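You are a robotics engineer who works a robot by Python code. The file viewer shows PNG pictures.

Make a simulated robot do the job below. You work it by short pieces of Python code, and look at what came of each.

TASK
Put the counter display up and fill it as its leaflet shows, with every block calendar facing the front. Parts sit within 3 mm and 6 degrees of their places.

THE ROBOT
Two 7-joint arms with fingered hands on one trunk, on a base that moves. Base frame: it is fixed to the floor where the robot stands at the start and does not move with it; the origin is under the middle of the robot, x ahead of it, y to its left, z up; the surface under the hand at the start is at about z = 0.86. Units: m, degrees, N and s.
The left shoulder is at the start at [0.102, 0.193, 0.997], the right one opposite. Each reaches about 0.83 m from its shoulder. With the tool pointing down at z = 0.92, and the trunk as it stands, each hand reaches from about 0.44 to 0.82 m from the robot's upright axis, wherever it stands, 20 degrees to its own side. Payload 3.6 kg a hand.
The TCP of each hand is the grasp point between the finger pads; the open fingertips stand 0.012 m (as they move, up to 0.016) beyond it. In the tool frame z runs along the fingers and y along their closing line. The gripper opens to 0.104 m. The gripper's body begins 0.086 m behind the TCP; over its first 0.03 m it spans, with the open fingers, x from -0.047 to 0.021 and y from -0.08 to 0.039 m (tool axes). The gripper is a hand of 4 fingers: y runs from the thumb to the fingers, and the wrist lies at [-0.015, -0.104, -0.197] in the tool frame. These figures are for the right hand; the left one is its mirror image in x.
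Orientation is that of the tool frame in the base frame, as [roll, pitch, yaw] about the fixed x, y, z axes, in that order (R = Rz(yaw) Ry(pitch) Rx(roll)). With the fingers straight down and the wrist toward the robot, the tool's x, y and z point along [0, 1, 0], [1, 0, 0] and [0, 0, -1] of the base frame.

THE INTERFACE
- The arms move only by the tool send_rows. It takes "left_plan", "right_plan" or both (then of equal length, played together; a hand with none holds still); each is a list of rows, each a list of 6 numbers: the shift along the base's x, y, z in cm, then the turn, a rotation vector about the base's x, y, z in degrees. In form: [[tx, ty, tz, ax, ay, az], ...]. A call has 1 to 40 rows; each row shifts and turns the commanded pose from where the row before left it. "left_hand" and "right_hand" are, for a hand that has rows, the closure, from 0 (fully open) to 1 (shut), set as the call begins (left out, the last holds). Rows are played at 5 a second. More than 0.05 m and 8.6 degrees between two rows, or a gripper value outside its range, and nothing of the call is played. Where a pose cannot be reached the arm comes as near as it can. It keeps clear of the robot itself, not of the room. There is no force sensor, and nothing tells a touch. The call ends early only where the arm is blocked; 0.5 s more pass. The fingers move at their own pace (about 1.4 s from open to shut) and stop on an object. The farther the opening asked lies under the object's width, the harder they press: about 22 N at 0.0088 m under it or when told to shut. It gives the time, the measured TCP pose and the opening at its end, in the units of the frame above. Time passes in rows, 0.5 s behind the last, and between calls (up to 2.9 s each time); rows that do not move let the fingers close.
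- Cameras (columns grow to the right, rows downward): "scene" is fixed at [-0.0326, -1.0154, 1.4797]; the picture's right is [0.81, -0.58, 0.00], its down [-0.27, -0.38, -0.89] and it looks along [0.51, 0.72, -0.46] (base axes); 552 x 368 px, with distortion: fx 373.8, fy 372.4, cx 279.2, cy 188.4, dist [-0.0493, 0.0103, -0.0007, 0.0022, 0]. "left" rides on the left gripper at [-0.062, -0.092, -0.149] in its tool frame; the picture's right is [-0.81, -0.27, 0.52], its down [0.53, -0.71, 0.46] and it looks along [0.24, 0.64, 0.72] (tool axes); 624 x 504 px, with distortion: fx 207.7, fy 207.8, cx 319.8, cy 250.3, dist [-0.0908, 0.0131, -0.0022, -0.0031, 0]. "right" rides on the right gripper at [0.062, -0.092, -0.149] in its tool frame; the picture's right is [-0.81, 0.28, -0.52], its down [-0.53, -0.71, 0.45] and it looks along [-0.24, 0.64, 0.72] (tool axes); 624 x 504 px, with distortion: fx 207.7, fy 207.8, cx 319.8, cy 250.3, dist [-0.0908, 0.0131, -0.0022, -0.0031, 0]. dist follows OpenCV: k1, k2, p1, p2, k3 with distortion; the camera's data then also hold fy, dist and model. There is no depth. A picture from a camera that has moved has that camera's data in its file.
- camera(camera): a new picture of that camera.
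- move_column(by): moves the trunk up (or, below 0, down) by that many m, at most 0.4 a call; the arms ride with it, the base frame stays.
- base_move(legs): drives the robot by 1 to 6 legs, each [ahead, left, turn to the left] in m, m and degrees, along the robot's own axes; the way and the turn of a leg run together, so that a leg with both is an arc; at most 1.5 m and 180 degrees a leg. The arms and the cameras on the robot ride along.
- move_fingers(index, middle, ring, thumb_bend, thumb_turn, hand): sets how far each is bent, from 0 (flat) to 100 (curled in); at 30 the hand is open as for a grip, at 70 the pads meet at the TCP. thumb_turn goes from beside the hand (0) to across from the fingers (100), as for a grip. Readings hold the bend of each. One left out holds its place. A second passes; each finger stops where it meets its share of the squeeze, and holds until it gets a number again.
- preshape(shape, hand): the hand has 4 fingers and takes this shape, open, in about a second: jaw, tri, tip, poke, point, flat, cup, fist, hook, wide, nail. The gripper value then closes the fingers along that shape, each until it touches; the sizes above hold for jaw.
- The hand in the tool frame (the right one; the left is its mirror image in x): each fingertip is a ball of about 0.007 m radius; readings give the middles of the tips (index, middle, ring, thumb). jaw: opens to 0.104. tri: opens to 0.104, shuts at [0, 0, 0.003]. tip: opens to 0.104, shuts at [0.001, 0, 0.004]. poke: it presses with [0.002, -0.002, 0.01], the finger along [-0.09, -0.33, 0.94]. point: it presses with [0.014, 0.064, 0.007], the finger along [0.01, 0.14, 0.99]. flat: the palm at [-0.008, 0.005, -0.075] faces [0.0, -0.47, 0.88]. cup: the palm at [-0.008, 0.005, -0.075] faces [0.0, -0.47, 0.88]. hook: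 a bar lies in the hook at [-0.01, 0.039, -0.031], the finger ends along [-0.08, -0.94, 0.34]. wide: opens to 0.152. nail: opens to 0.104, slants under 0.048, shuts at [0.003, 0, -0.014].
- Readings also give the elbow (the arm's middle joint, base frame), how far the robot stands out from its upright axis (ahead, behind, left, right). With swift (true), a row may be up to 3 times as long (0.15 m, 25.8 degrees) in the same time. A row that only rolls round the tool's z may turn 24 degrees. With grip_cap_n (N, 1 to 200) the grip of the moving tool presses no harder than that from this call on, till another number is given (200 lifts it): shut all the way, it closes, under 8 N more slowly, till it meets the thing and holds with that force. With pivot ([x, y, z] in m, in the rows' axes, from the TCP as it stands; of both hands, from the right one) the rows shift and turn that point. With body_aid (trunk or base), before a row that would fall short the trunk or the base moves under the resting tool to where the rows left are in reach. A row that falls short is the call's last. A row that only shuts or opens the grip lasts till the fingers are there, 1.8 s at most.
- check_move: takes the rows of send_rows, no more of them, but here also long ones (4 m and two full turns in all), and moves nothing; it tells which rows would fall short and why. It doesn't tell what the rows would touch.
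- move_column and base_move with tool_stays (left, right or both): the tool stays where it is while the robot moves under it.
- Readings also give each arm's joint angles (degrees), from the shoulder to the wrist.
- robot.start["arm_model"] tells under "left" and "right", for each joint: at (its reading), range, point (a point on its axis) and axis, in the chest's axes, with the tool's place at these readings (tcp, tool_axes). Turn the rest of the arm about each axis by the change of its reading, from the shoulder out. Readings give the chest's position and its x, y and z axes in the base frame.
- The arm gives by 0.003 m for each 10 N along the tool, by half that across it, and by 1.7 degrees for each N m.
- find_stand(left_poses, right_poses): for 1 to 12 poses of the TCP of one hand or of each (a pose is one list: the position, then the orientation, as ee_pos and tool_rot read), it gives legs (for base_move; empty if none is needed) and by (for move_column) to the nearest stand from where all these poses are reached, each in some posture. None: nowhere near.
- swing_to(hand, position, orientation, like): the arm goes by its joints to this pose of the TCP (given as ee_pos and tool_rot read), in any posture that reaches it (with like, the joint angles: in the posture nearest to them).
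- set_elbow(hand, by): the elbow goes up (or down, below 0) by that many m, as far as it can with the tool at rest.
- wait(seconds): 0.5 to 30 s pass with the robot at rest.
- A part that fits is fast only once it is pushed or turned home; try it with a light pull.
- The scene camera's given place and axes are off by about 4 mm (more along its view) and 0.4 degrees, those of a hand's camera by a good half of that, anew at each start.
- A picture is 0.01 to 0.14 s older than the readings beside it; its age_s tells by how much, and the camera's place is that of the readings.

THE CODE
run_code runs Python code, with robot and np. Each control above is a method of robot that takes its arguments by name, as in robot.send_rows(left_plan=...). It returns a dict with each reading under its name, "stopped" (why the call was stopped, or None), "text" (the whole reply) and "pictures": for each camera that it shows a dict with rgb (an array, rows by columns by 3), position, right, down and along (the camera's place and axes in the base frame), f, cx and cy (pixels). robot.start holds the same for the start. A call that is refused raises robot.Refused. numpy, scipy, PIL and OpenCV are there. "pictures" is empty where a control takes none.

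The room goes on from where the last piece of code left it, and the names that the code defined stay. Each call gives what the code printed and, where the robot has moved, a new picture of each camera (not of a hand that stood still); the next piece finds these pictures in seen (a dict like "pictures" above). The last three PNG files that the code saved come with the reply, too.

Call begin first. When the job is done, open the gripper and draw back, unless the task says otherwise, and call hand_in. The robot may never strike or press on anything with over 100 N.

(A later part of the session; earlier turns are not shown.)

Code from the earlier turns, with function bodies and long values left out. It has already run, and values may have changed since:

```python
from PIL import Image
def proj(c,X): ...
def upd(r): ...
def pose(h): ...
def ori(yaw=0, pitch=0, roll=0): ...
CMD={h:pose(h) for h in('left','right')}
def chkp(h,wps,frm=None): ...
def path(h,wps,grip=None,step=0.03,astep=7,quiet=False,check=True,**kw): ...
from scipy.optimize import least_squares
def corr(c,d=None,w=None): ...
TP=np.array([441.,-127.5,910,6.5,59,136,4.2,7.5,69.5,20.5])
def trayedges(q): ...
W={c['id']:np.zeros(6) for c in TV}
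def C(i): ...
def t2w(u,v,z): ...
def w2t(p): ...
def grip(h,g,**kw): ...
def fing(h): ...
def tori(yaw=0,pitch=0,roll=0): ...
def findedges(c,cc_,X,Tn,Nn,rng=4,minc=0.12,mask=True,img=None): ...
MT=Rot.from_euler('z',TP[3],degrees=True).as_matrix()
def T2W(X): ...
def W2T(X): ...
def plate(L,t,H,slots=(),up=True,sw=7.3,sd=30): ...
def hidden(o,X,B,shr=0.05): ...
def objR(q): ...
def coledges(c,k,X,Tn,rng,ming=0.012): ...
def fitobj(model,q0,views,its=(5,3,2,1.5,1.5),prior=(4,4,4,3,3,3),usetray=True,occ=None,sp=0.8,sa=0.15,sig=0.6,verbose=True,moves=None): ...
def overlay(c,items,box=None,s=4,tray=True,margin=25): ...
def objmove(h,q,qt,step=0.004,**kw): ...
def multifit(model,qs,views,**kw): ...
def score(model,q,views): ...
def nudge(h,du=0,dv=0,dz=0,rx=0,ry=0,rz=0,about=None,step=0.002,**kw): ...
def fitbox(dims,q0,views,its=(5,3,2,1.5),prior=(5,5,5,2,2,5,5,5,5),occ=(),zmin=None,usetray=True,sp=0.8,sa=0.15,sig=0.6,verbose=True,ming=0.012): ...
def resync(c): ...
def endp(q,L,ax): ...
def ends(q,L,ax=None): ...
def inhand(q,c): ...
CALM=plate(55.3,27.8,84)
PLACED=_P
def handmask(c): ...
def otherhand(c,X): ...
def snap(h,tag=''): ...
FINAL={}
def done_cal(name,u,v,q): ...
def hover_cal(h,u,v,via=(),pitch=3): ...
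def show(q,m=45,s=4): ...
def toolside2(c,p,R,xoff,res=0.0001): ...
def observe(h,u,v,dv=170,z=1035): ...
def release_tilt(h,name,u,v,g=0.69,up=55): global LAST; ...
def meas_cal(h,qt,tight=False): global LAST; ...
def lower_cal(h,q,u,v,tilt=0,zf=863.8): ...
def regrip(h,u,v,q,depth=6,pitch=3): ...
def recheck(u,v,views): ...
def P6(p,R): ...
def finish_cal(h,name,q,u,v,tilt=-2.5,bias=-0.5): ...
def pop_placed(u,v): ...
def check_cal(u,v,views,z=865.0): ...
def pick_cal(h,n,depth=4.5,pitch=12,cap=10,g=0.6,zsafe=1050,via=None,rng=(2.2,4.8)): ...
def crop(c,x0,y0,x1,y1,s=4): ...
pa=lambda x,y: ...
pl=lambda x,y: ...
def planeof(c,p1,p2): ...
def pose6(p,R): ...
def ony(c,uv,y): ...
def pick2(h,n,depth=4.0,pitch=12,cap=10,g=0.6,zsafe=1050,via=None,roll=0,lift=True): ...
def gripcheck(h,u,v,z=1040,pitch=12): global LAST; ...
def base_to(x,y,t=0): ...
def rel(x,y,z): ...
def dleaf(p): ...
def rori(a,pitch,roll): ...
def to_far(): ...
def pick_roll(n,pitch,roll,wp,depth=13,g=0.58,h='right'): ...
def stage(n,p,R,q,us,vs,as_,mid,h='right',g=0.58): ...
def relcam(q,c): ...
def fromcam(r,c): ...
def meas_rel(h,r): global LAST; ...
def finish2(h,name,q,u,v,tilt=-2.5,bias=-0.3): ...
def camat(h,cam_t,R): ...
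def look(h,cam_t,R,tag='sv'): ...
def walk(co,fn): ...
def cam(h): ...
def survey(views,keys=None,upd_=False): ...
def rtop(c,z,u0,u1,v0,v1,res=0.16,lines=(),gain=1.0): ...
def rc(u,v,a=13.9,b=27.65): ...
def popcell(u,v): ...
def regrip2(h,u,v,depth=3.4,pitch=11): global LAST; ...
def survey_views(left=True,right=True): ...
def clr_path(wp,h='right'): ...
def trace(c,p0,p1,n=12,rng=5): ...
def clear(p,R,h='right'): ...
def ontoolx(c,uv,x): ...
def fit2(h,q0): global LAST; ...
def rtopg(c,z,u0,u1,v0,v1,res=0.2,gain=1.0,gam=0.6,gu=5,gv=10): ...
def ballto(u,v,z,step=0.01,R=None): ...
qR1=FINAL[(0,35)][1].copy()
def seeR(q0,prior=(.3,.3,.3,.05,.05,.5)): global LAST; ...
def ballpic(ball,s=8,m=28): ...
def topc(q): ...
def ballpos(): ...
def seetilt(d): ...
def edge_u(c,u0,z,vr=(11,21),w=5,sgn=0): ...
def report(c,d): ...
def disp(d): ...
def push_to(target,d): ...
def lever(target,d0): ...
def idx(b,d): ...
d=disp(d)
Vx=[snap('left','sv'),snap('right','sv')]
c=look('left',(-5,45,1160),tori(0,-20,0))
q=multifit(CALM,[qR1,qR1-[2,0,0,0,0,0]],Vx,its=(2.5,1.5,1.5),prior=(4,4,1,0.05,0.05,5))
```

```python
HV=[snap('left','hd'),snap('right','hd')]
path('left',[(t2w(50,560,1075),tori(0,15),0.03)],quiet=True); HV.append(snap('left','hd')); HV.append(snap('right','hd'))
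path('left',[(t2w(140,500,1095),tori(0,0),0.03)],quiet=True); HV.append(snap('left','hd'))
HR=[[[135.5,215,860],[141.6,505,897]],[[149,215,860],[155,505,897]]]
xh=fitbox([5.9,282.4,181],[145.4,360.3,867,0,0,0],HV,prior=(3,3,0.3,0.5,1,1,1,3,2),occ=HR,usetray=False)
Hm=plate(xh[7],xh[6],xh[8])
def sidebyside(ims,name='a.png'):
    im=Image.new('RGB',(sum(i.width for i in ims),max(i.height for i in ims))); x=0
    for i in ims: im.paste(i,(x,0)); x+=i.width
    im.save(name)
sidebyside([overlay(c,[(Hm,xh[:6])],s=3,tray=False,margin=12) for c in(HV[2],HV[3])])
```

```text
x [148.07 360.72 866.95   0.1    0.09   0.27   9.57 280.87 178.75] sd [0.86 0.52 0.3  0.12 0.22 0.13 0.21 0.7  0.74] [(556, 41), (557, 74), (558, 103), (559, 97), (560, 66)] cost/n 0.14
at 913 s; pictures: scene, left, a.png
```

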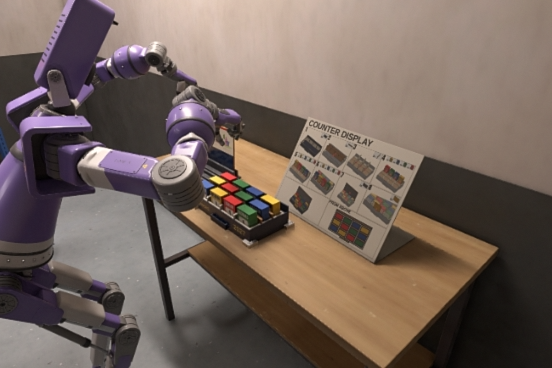

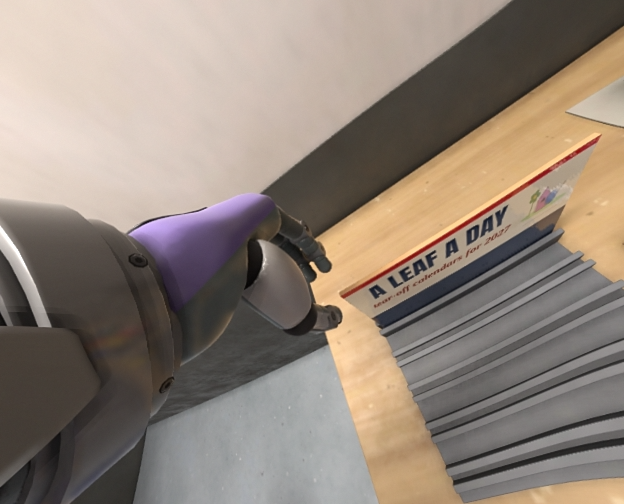

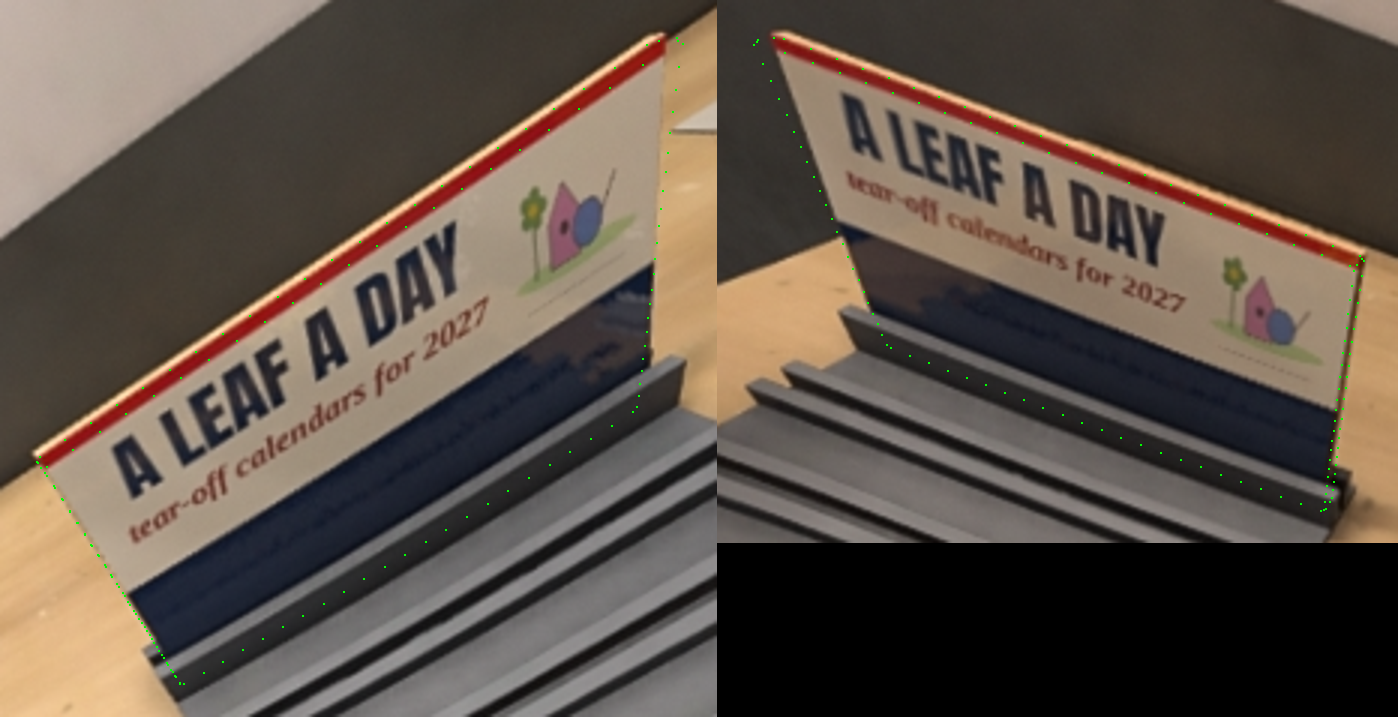

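```python
res=[]
for ry in(1.0,2.0,3.0,4.0):
    for c in HV: W[c['id']]=np.zeros(6)
    x=fitbox([5.9,282.4,181],[144.5,360.3,867,0,ry,0],HV,its=(3,2,1.5,1.5),prior=(2,3,0.3,0.3,1,0.5,0.3,2,2),occ=HR,usetray=False)
    s_=score(plate(x[7],x[6],x[8]),x[:6],HV); print(ry,s_); res.append((s_,x,{c['id']:W[c['id']].copy() for c in HV}))
s_,xh,w_=max(res,key=lambda r:r[0]); W.update(w_); Hm=plate(xh[7],xh[6],xh[8])
sidebyside([overlay(c,[(Hm,xh[:6])],s=3,tray=False,margin=12) for c in(HV[2],HV[3])])
overlay(HV[4],[(Hm,xh[:6])],s=4,tray=False,margin=12).save('b.png')
```

```text
x [144.33 360.99 866.94   0.03   2.45   0.13   5.55 281.52 178.18] sd [0.8  0.5  0.3  0.11 0.2  0.13 0.24 0.66 0.71] [(556, 32), (557, 63), (558, 84), (559, 85), (560, 82)] cost/n 0.12
1.0 303.1862010958546
x [144.26 360.45 866.96  -0.17   2.28   0.29   5.61 281.57 179.22] sd [0.79 0.5  0.3  0.11 0.19 0.12 0.24 0.66 0.7 ] [(556, 32), (557, 63), (558, 99), (559, 107), (560, 83)] cost/n 0.14
2.0 312.1850929717472
x [144.28 360.95 867.     0.01   3.06   0.15   5.91 282.45 180.94] sd [0.78 0.49 0.3  0.1  0.15 0.12 0.18 0.65 0.65] [(556, 33), (557, 76), (558, 108), (559, 108), (560, 88)] cost/n 0.09
3.0 376.54956191915545
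x [144.19 360.97 867.     0.04   3.12   0.16   5.9  282.52 180.84] sd [0.78 0.49 0.3  0.1  0.15 0.12 0.18 0.64 0.65] [(556, 33), (557, 76), (558, 108), (559, 108), (560, 88)] cost/n 0.09
4.0 379.36055888524777
at 913 s; pictures: a.png, b.png
```

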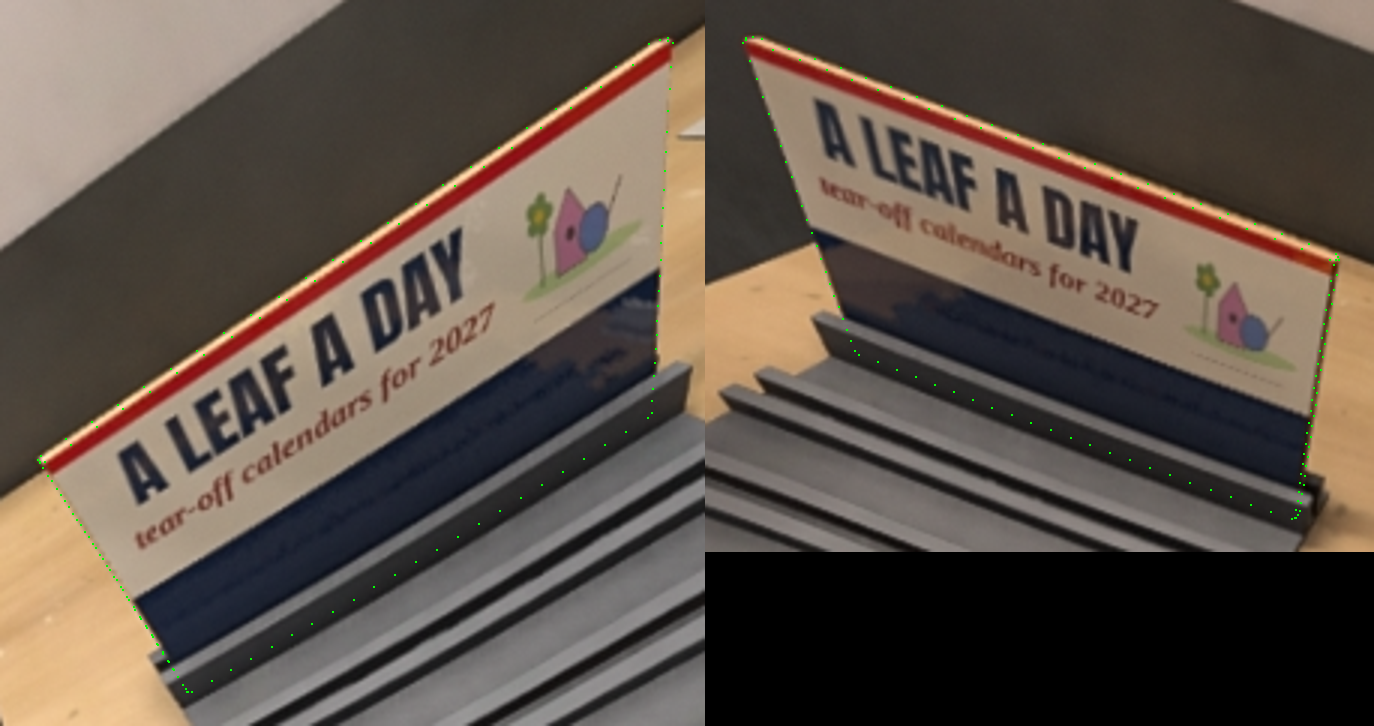

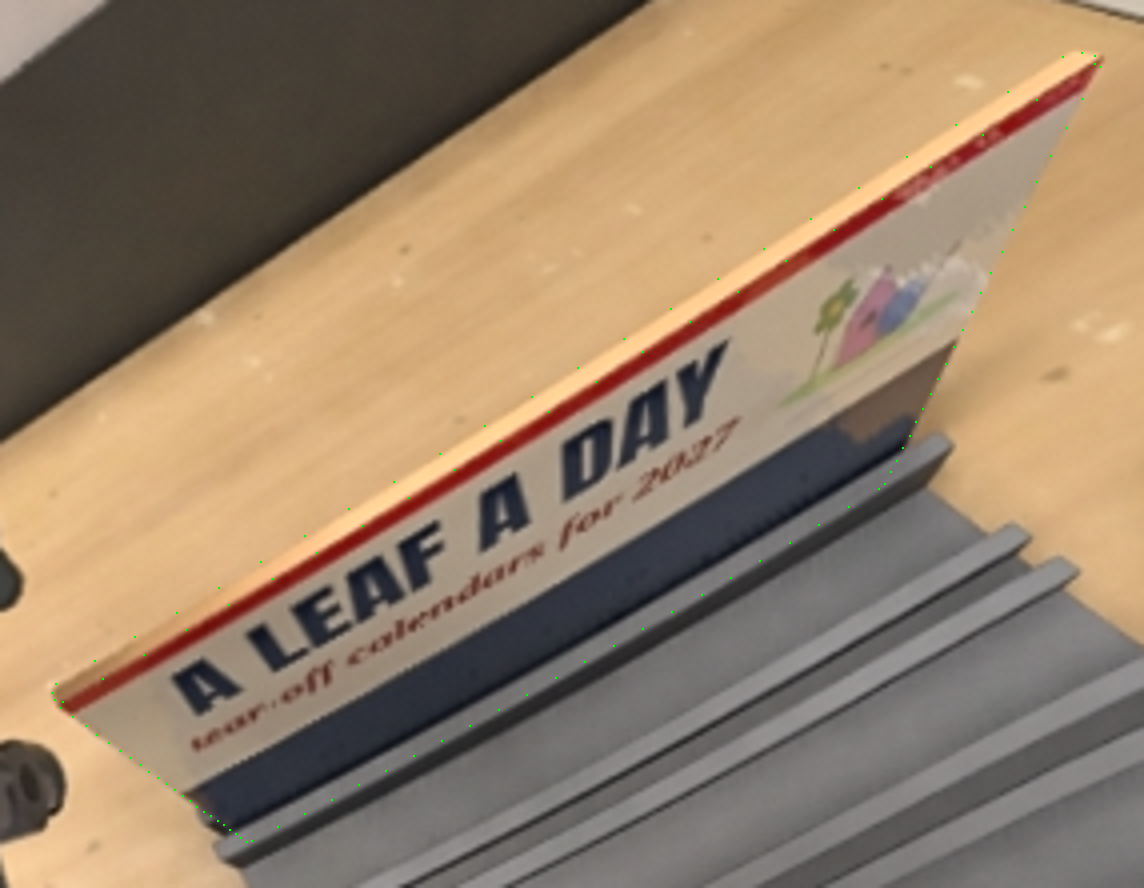

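```python
HEAD=plate(282.8,6.0,181); qh=xh[:6].copy(); M=objR(qh)
def onhead(d): return qh[:3]+M@[0.8,0,181-d]
RH=tori(qh[5],4.5-qh[4]); grip('left',0.8)
wp=[(T2W(onhead(-40)),RH,0.025),(T2W(onhead(-26)),RH,0.01)]
print(chkp('left',wp+[(T2W(onhead(18)),RH),(t2w(145,361,1125),tori(0,4.5)),(t2w(100,361,1125),None)]))
path('left',wp,quiet=True)
LAST=[snap('left','pre'),snap('right','pre')]; qa=fitobj(HEAD,qh,LAST,its=(3,2,1.5),prior=(0.3,0.3,0.3,0.1,0.1,0.1),usetray=False,occ=HR); resync(LAST[0]); print(np.round(w2t(CMD['left'][0]),1),np.round(onhead(-26),1))
path('left',[(T2W(onhead(-12)),RH,0.008),(T2W(onhead(18)),RH,0.006)])
grip('left',1.0,grip_cap_n=14); fing('left')
```

```text
every row is in reach
q [144.35 360.84 866.99   0.04   3.12   0.08] sd [0.28 0.27 0.27 0.08 0.08 0.08] [(561, 78, 0, [-0.6, 1.3, 0.5, 0.1, 0.1, 0.1]), (562, 100, 0, [-0.7, -0.5, -0.4, -0.1, 0.1, 0.2])] cost/n 0.11
[ 154.7  362.6 1074.3] [ 156.3  360.9 1073.6]
left at [0.5579 0.2478 1.0291] [178.8, 0.0, 97.0] err mm [ 1.7 -0.4 -0.6] deg [-0.   0.2  0.2] w 0.0216 j [132  38 -91  99  64 -80  70]
left tri w 0.0013 [70.0, 71.0, 99.0, 66.0, 100.0] [[-0.01, 0.0035, 0.0039], [0.0091, 0.0046, 0.003], [0.0249, -0.0069, -0.0611], [-0.0003, -0.012, 0.0025]]
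at 920 s; pictures: scene, left
```

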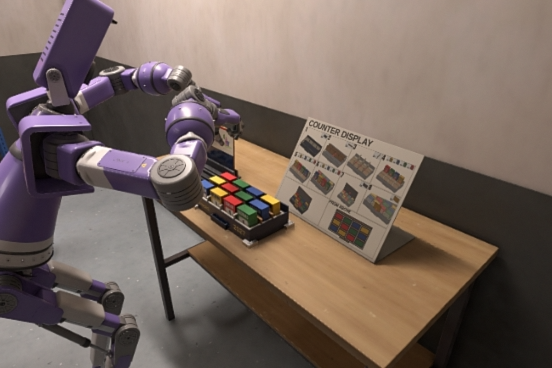

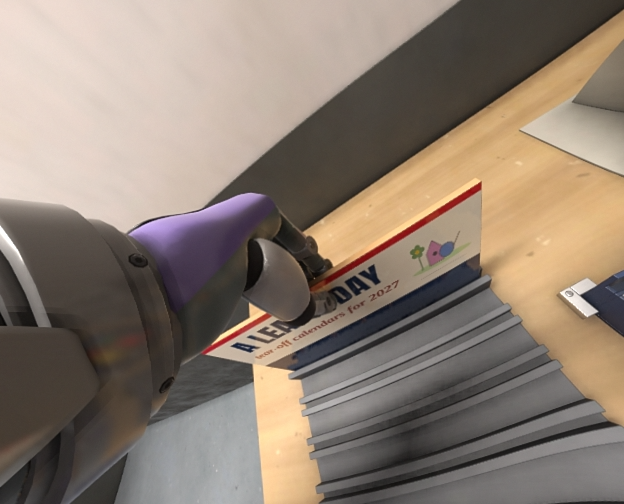

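```python
path('left',[(t2w(146.5,361,1031),tori(0,4.5),0.003),(t2w(146,361,1045),None,0.004)],quiet=True); fing('left')
path('left',[(t2w(146,361,1075),None,0.006),(t2w(146,361,1120),None,0.012)],quiet=True); fing('left')
def fith(q0,tray=True,its=(5,3,2,1.5),D=((0,0),(6,-2),(-6,2),(12,-4),(-12,4))):
    global LAST
    LAST=[snap('left','hd'),snap('right','hd')]
    q=multifit(HEAD,[q0+[a,0,0,0,b,0] for a,b in D],LAST,its=its,usetray=tray); ends(q,282.8); inhand(q,LAST[0]); return q
def showh(q,s=2.5): sidebyside([overlay(c,[(HEAD,q)],s=s,margin=15) for c in LAST])
q=fith(np.array([145,361,957,0,0,0.])); showh(q)
```

```text
left tri w 0.0018 [70.0, 71.0, 100.0, 66.0, 100.0] [[-0.0088, 0.0036, 0.0048], [0.0077, 0.0043, 0.0034], [0.0246, -0.0051, -0.0643], [-0.0003, -0.012, 0.0025]]
left tri w 0.0018 [71.0, 71.0, 100.0, 66.0, 100.0] [[-0.0088, 0.0036, 0.0048], [0.0077, 0.0043, 0.0034], [0.0246, -0.0051, -0.0643], [-0.0003, -0.012, 0.0025]]
best [149.37 359.04 957.75  -0.68  -1.29  -2.25] score 167.16
  ends [143.8 217.8 959.4] [154.9 500.3 956.1]
  in hand [ -1.1 -10.8 162.5] yaw,rx,ry [-2.15 -0.53  3.51]
at 924 s; pictures: scene, left, a.png
```

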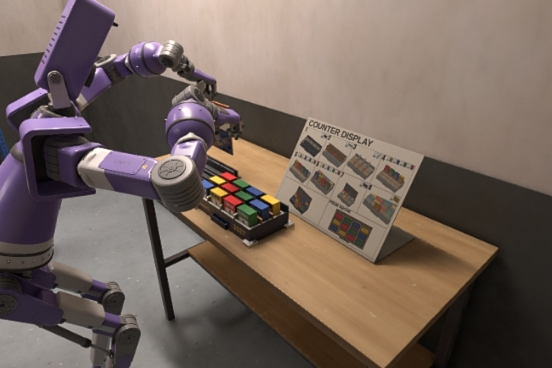

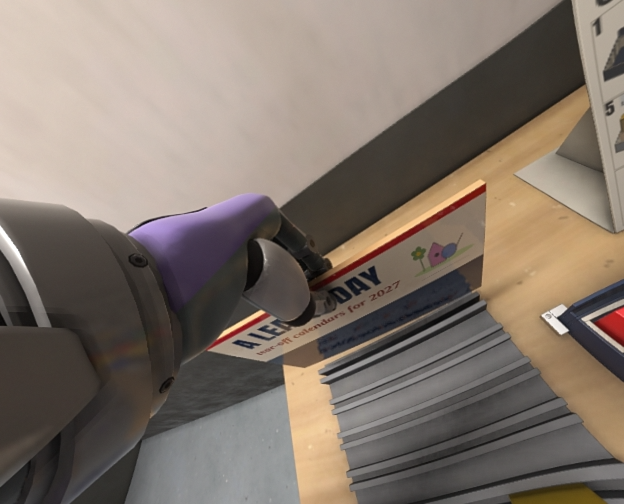

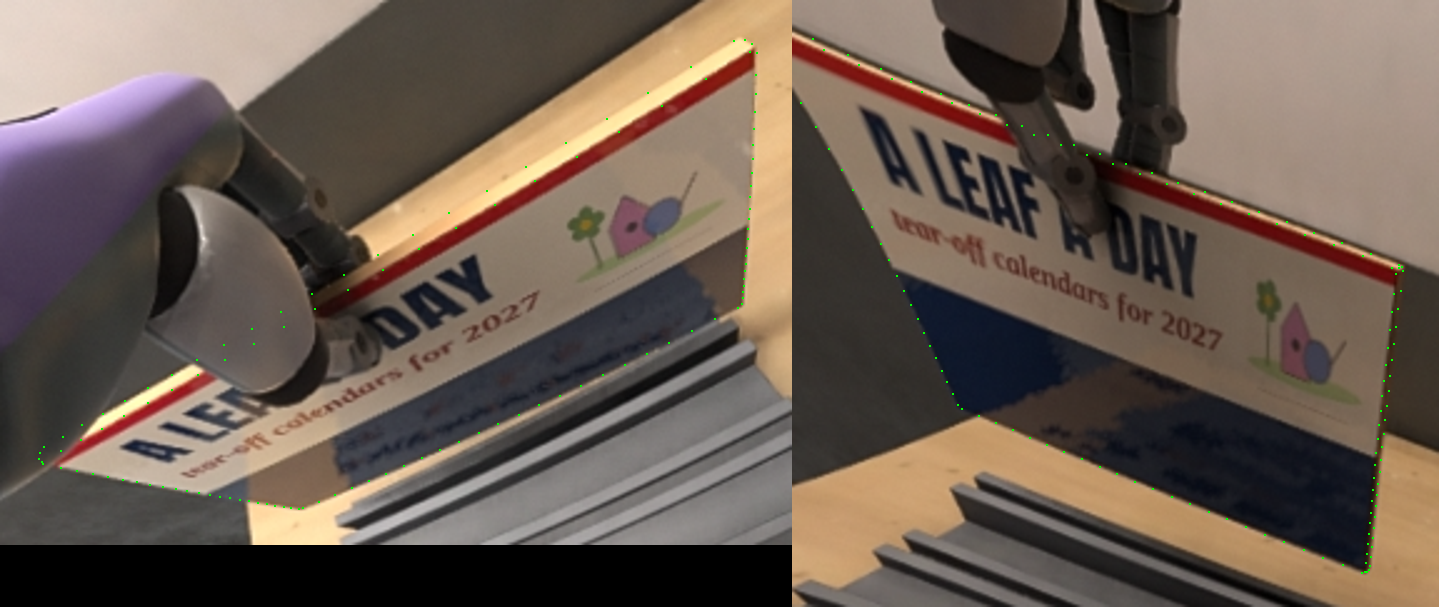

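```python
objmove('left',q,np.array([120,361,966,0,0,0.]),step=0.01)
base_to(-0.03,-0.215); fing('left')
observe('right',20,-60,dv=175)
pt=w2t(pose('left')[0]); q=fith(np.array([pt[0],pt[1],966,0,0,0.])); showh(q)
```

```text
base [-0.0331, -0.2127, 0.0] L [  98.   19. 1128.] R [  29. -237. 1075.]
left tri w 0.0018 [71.0, 71.0, 100.0, 66.0, 100.0] [[-0.0085, 0.0029, 0.0035], [0.0077, 0.0043, 0.0034], [0.0246, -0.0051, -0.0643], [-0.0003, -0.012, 0.0025]]
best [ 96.73  19.27 966.76   0.07  -0.    -0.32] score 133.71
  ends [  95.9 -122.1  966.6] [ 97.5 160.7 966.9]
  in hand [ -1.2 -10.3 162.5] yaw,rx,ry [-2.33 -0.68  3.35]
at 930 s; pictures: scene, right, left, a.png
```

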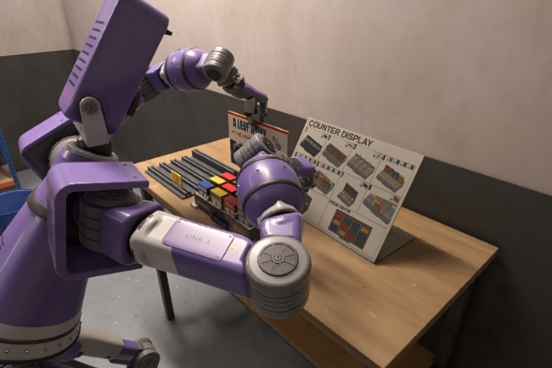

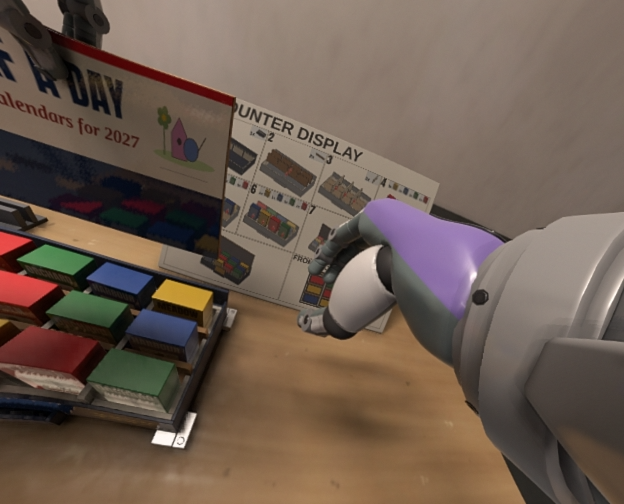

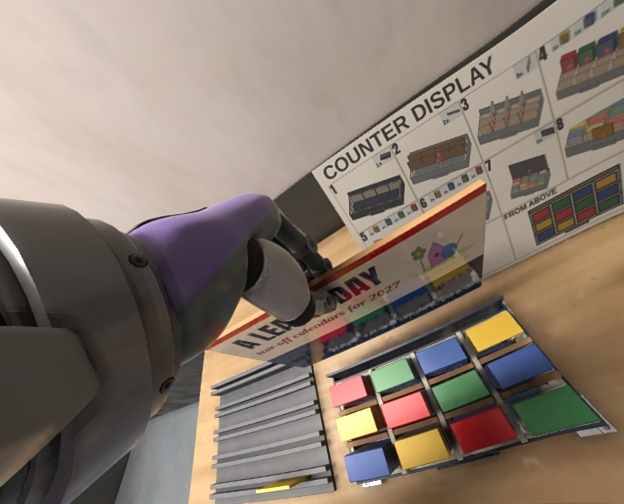

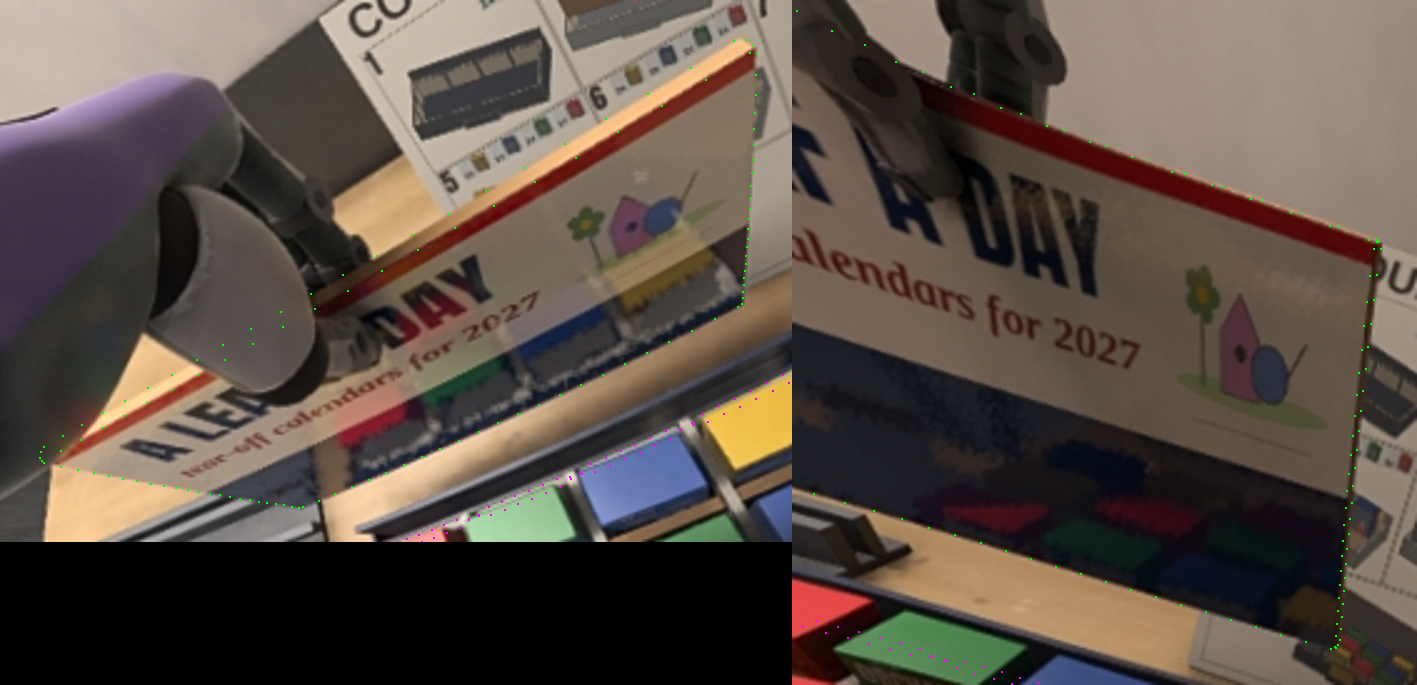

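```python
def refedges():
    X=[];T=[]
    for (u,v),(n,q) in FINAL.items():
        E=CALM[1]; m=E[:,2]>83.5; M=objR(q); X.append(E[m,:3]@M.T+[q[0],q[1],865.2]); T.append(E[m,3:]@M.T)
    return np.concatenate(X),np.concatenate(T)
EXTRA=[]
def fit3(model,q0,views,its=(3,2,1.5),prior=(4,4,4,2,2,2),sp=1.2,sa=0.15,sig=0.6,verbose=False):
    B,E,_=model; q=np.array(q0,float); q0=q.copy(); ws=[W.get(c['id'],np.zeros(6)).copy() for c in views]
    XT,TT,NT=trayedges(TP); XTt=W2T(XT); OB=np.array(PLACED+EXTRA).reshape(-1,2,3); XR,TR=refedges(); XRw=T2W(XR)
    WALL=np.array([[[-68,-145,860],[-65,145,910]],[[-68,-145,860],[76,-142,910]],[[-68,142,860],[76,145,910]],[[76,-145,860],[79,145,932]],[[65,-145,860],[68,145,910]]],float)
    for rng in its:
        obs=[];ob2=[];ob3=[]
        for c,w in zip(views,ws):
            k=corr(c,None,w); ot=W2T(k['position']); M=objR(q); oo=(ot-q[:3])@M; Xt=E[:,:3]@M.T+q[:3]; Xw=T2W(Xt)
            vis=np.where(~hidden(oo,E[:,:3],B)&~hidden(ot,Xt,np.r_[OB,WALL])&~otherhand(c,Xw))[0]
            i,uv,n=coledges(c,k,Xw[vis],E[vis,3:]@M.T@MT.T,rng) if len(vis) else (np.zeros(0,int),np.zeros((0,2)),np.zeros((0,2))); obs.append((vis[i],uv,n))
            vis=np.where(~hidden(oo,(XTt-q[:3])@M,B,-2)&~hidden(ot,XTt,OB,-1.0)&~otherhand(c,XT))[0]
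            i,uv,n=findedges(c,k,XT[vis],TT[vis],NT[vis],min(rng,2.5),mask=handmask(c)) if len(vis) else (np.zeros(0,int),np.zeros((0,2)),np.zeros((0,2))); ob2.append((vis[i],uv,n))
            vis=np.where(~hidden(oo,(XR-q[:3])@M,B,-2)&~otherhand(c,XRw)&(~hidden(ot,XR,np.array(EXTRA,float),-2) if EXTRA else True))[0]
            i,uv,n=coledges(c,k,XRw[vis],TR[vis]@MT.T,min(rng,3)) if len(vis) else (np.zeros(0,int),np.zeros((0,2)),np.zeros((0,2))); ob3.append((vis[i],uv,n))
        def f(x):
            Xw=T2W(E[:,:3]@objR(x).T+x[:3]); r=[]
            for j,c in enumerate(views):
                w=x[6+6*j:12+6*j]; k=corr(c,None,w); X=np.r_[Xw[obs[j][0]],XT[ob2[j][0]],XRw[ob3[j][0]]]
                e=((proj(k,X)-np.r_[obs[j][1],ob2[j][1],ob3[j][1]])*np.r_[obs[j][2],ob2[j][2],ob3[j][2]]).sum(1) if len(X) else np.zeros(0)
                s0=0.3 if rng<2.5 else 1.0
                r+=[np.sign(e)*np.sqrt(s0*s0*np.log1p((e/s0)**2))/sig,w[:3]/sp,w[3:]/sa]
            return np.concatenate(r+[(x[:6]-q0)/np.array(prior)])
        s=least_squares(f,np.r_[q,np.concatenate(ws)],x_scale='jac',max_nfev=15); q=s.x[:6]; ws=[s.x[6+6*j:12+6*j] for j in range(len(views))]
    sd=np.sqrt(np.diag(np.linalg.inv(s.jac.T@s.jac)))[:6]
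    for c,w in zip(views,ws): W[c['id']]=w
    if verbose: print('q',np.round(q,2),'sd',np.round(sd,2),[(len(o[0]),len(o2[0]),len(o3[0]),np.round(w,1).tolist()) for o,o2,o3,w in zip(obs,ob2,ob3,ws)])
    return q
def m3(model,q0,L,D=(),hs=('left','right'),good=1e9,**kw):
    global LAST
    LAST=[snap(h,'hd') for h in hs]; best=None
    for d in [np.zeros(6)]+list(D):
        for c in LAST: W[c['id']]=np.zeros(6)
        q=fit3(model,q0+np.array(d,float),LAST,**kw); s=score(model,q,LAST)
        if best is None or s>best[0]: best=(s,q,{c['id']:W[c['id']].copy() for c in LAST})
        if s>good: break
    W.update(best[2]); q=best[1]; e=endp(q,L,1); print('q',np.round(q,2),'score',round(best[0]),'ends',np.round(e[0],1),np.round(e[1],1)); return q
DH=[(0,0,0,0,0,1),(0,0,0,0,0,-1),(3,0,0,0,-1,0),(-3,0,0,0,1,0),(0,2.8,0,1,0,0),(0,-2.8,0,-1,0,0)]
qt=np.array([70,0,953,0,0,0.]); objmove('left',q,qt,step=0.008)
c=look('right',(62,-240,1150),tori(0,-18,20)); print(clear(*CMD['right']))
q=m3(HEAD,qt,282.8,DH,its=(4,3,2,1.5)); fit3(HEAD,q,LAST,its=(1.5,),verbose=True); showh(q)
```

```text
too low [ 0.5753 -0.3546  0.9689]
{'cam': (353, 550, 1167), 'wrist': (391, 583, 1188), 'thumb': (308, 529, 1113), 'pip': (164, 386, 1076), 'pip1': (166, 382, 1086), 'ring': (169, 400, 1062), 'tip': (150, 393, 1036), 'low': (304, 536, 1096), 'low2': (209, 419, 1112)}
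q [ 69.89   0.99 952.77   0.17  -0.09   0.66] score 131 ends [  71.5 -140.4  952.3] [ 68.3 142.4 953.2]
q [ 69.88   0.99 952.78   0.17  -0.08   0.66] sd [0.18 0.21 0.24 0.1  0.13 0.08] [(90, 32, 456, [0.1, 1.2, -0.3, -0.0, -0.1, 0.0]), (91, 32, 291, [1.2, 0.5, -0.1, 0.0, -0.0, 0.0])]
at 931 s; pictures: scene, left, a.png
```

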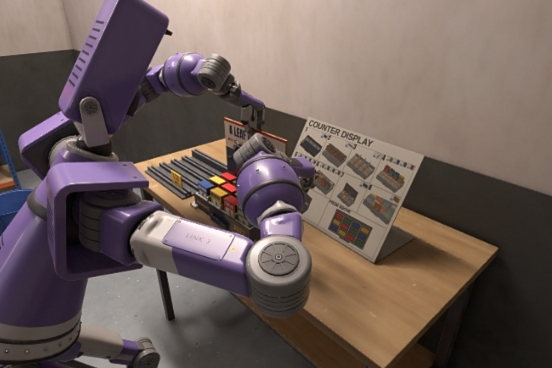

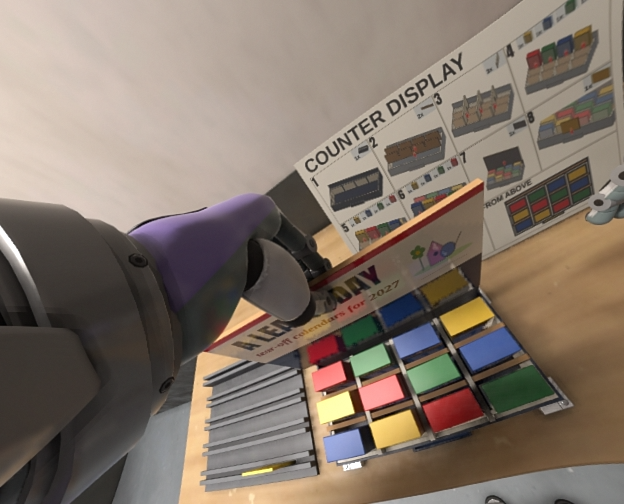

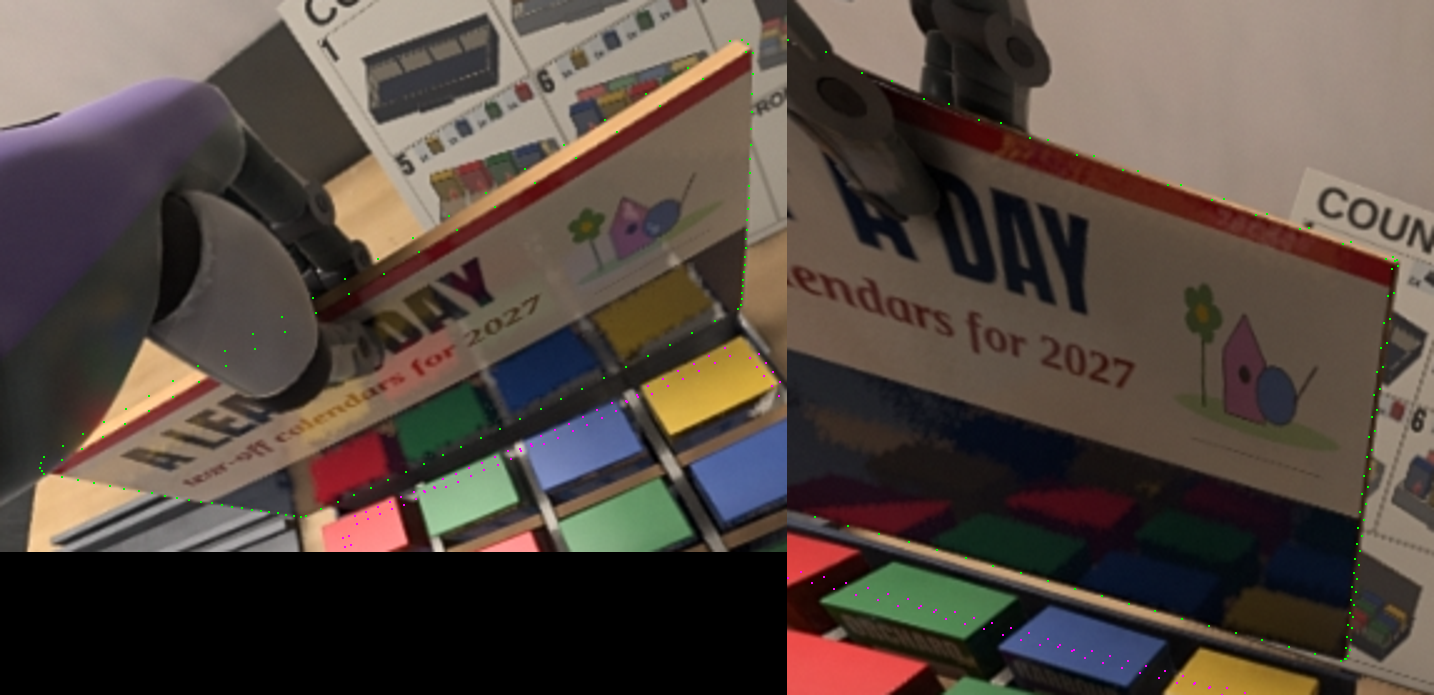

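```python
p=camat('right',(60,-255,1165),tori(0,-18,20)); print(np.round(w2t(p)),clear(p,tori(0,-18,20)))
c=look('right',(60,-255,1165),tori(0,-18,20))
qt=np.array([69.7,0,938,0,0,0.]); objmove('left',q,qt,step=0.005)
q=m3(HEAD,qt,282.8,DH); fit3(HEAD,q,LAST,its=(1.5,),verbose=True); showh(q)
```

```text
[ 101. -255.  984.] {'cam': (206, 384, 1165), 'wrist': (210, 381, 1185), 'thumb': (179, 388, 1103), 'pip': (30, 280, 993), 'pip1': (37, 280, 1005), 'ring': (38, 295, 985), 'tip': (43, 310, 964), 'low': (165, 388, 1080), 'low2': (48, 279, 1033)}
view 569 tcp [ 101. -255.  984.]
q [ 68.66  -0.51 936.65   0.01   0.27   0.43] score 131 ends [  69.7 -141.9  936.6] [ 67.6 140.9 936.7]
q [ 68.67  -0.55 936.64  -0.01   0.27   0.43] sd [0.13 0.28 0.37 0.16 0.09 0.07] [(89, 31, 455, [0.9, -0.2, 1.0, -0.1, -0.1, 0.2]), (71, 47, 365, [0.2, 0.4, 0.2, 0.0, -0.0, -0.0])]
at 934 s; pictures: scene, right, left, a.png
```

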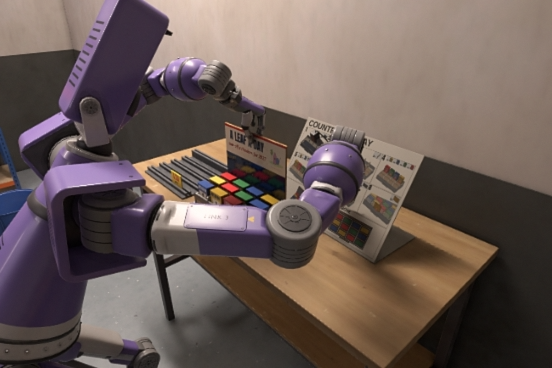

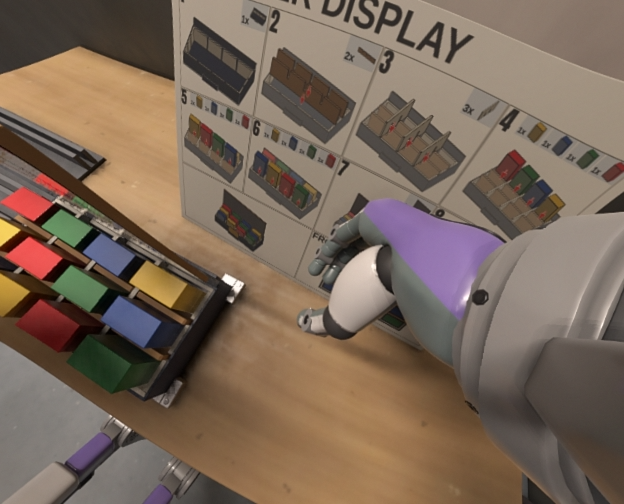

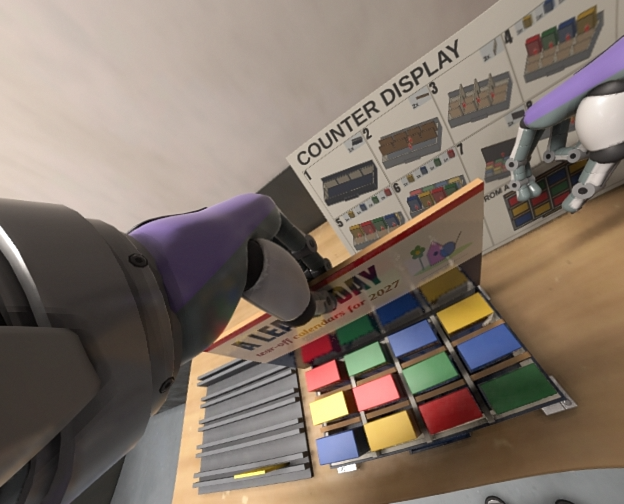

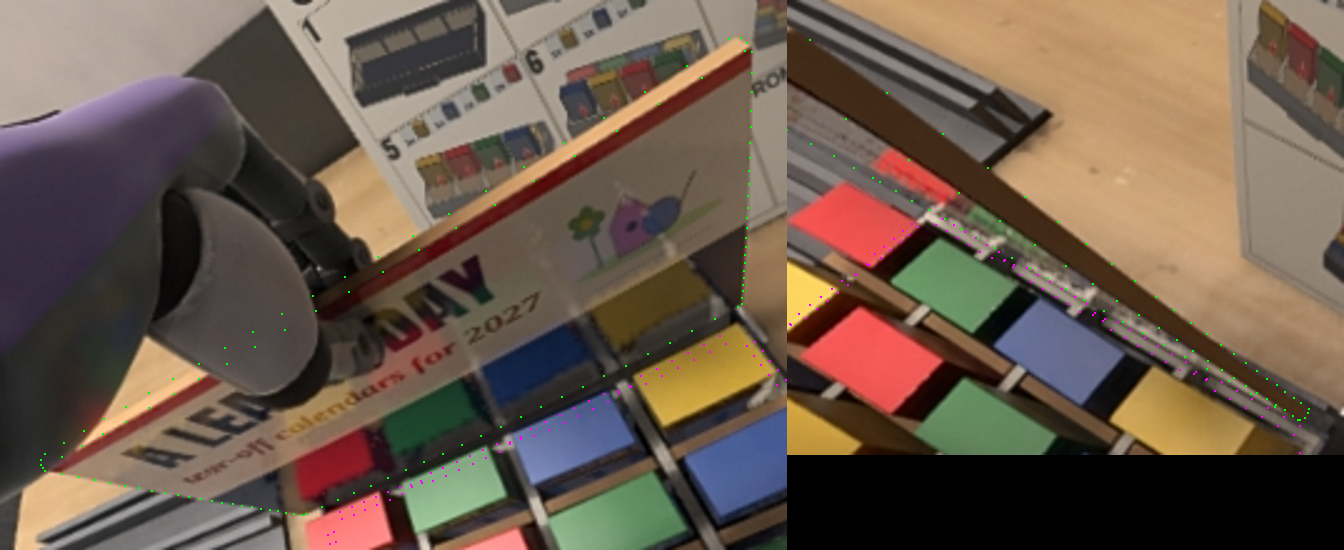

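```python
qt=np.array([69.8,0,928,0,0,0.]); objmove('left',q,qt,step=0.004); q=m3(HEAD,qt,282.8,DH,good=120)
assert abs(q[2]-928)<2.5 and abs(q[3])<0.6
qt=np.array([72.8,0,927.5,0,0,0.]); objmove('left',q,qt,step=0.002); q=m3(HEAD,qt,282.8,DH,good=120)
qt=np.array([73.2,1,918,0.8,0,0.]); objmove('left',q,qt,step=0.003); q=m3(HEAD,qt,282.8,DH); showh(q)
```

```text
q [ 69.15   0.35 929.25   0.07   0.24   0.09] score 129 ends [  69.4 -141.   929.1] [ 68.9 141.8 929.4]
q [ 72.31  -0.6  926.51  -0.27  -0.17  -0.35] score 127 ends [  71.4 -142.   927.2] [ 73.2 140.8 925.9]
q [ 73.07   0.02 918.22   0.38   0.51  -0.18] score 129 ends [  72.6 -141.4  917.3] [ 73.5 141.4 919.2]
at 936 s; pictures: scene, left, a.png
```

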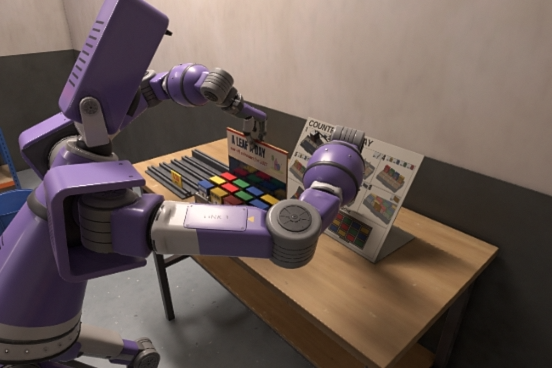

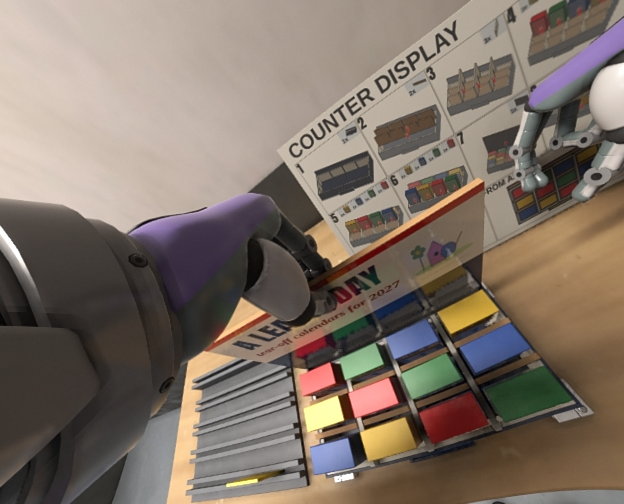

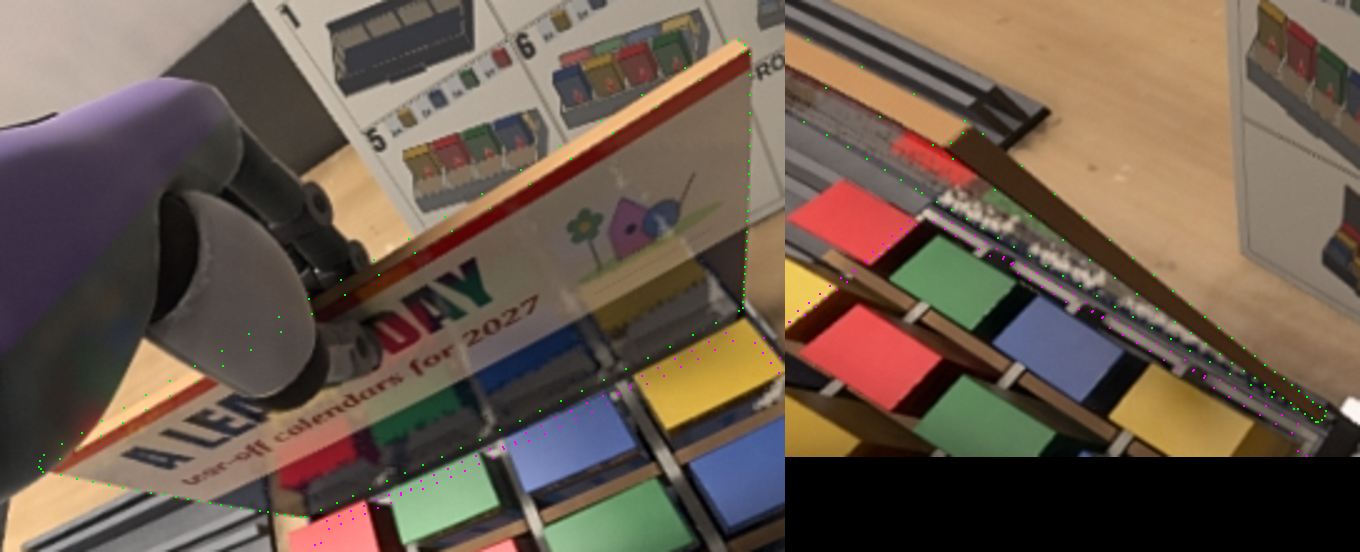

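```python
qt=np.array([73.1,1.8,915,1.3,0.1,-0.1]); objmove('left',q,qt,step=0.002); q=m3(HEAD,qt,282.8,DH,good=120)
qt=np.array([73.0,1.5,910.5,1.3,0.1,-0.1]); objmove('left',q,qt,step=0.002); q=m3(HEAD,qt,282.8,DH); showh(q); inhand(q,LAST[0])
```

```text
q [ 73.21   1.55 914.87   1.37  -0.04  -0.13] score 116 ends [  72.9 -139.8  911.5] [ 73.5 142.9 918.3]
q [ 72.17   1.88 910.34   1.59   0.47   0.13] score 115 ends [  72.5 -139.5  906.4] [ 71.9 143.2 914.3]
  in hand [ -1.1 -13.1 162.6] yaw,rx,ry [-1.38 -0.56  4.47]
at 938 s; pictures: scene, left, a.png
```

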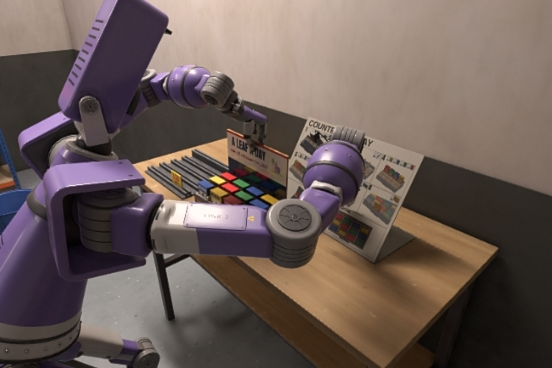

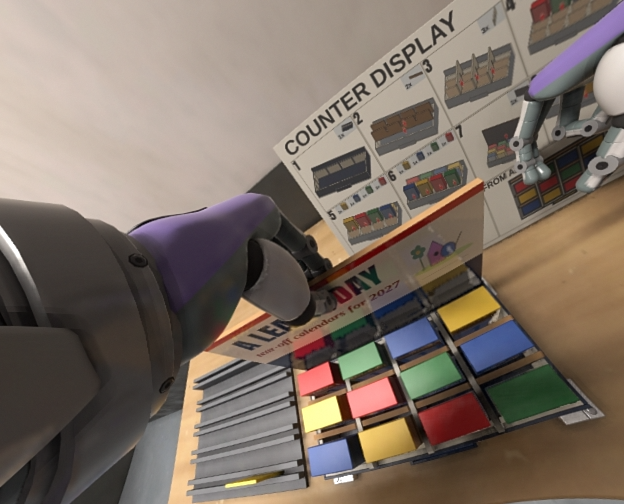

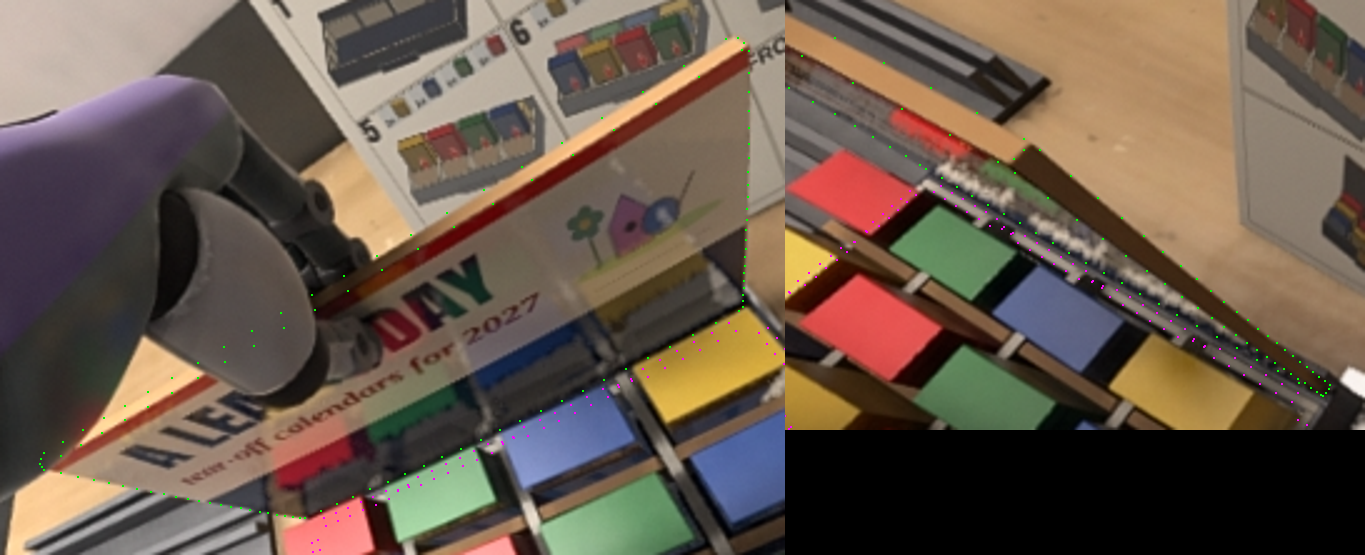

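```python
qt=np.array([72.5,-0.4,910.0,1.3,0.1,0]); objmove('left',q,qt,step=0.002); q=m3(HEAD,qt,282.8,DH,good=110)
if abs(q[1]+0.3)>0.7: objmove('left',q,qt,step=0.002); q=m3(HEAD,qt,282.8,DH,good=110)
qt=np.array([72.4,-0.3,906.5,0.1,0.1,0]); objmove('left',q,qt,step=0.0015); q=m3(HEAD,qt,282.8,DH); showh(q); inhand(q,LAST[0])
```

```text
q [ 71.61   1.02 909.23   1.47   0.53   0.17] score 115 ends [  72.  -140.3  905.6] [ 71.2 142.4 912.9]
q [ 71.69  -0.18 909.94   1.5    0.26   0.19] score 116 ends [  72.1 -141.5  906.2] [ 71.2 141.2 913.7]
q [ 72.87   0.09 907.4    0.38  -0.17  -0.08] score 119 ends [  72.7 -141.3  906.5] [ 73.1 141.5 908.3]
  in hand [ -0.5 -13.6 162.6] yaw,rx,ry [-1.07 -0.34  4.71]
at 940 s; pictures: scene, a.png
```

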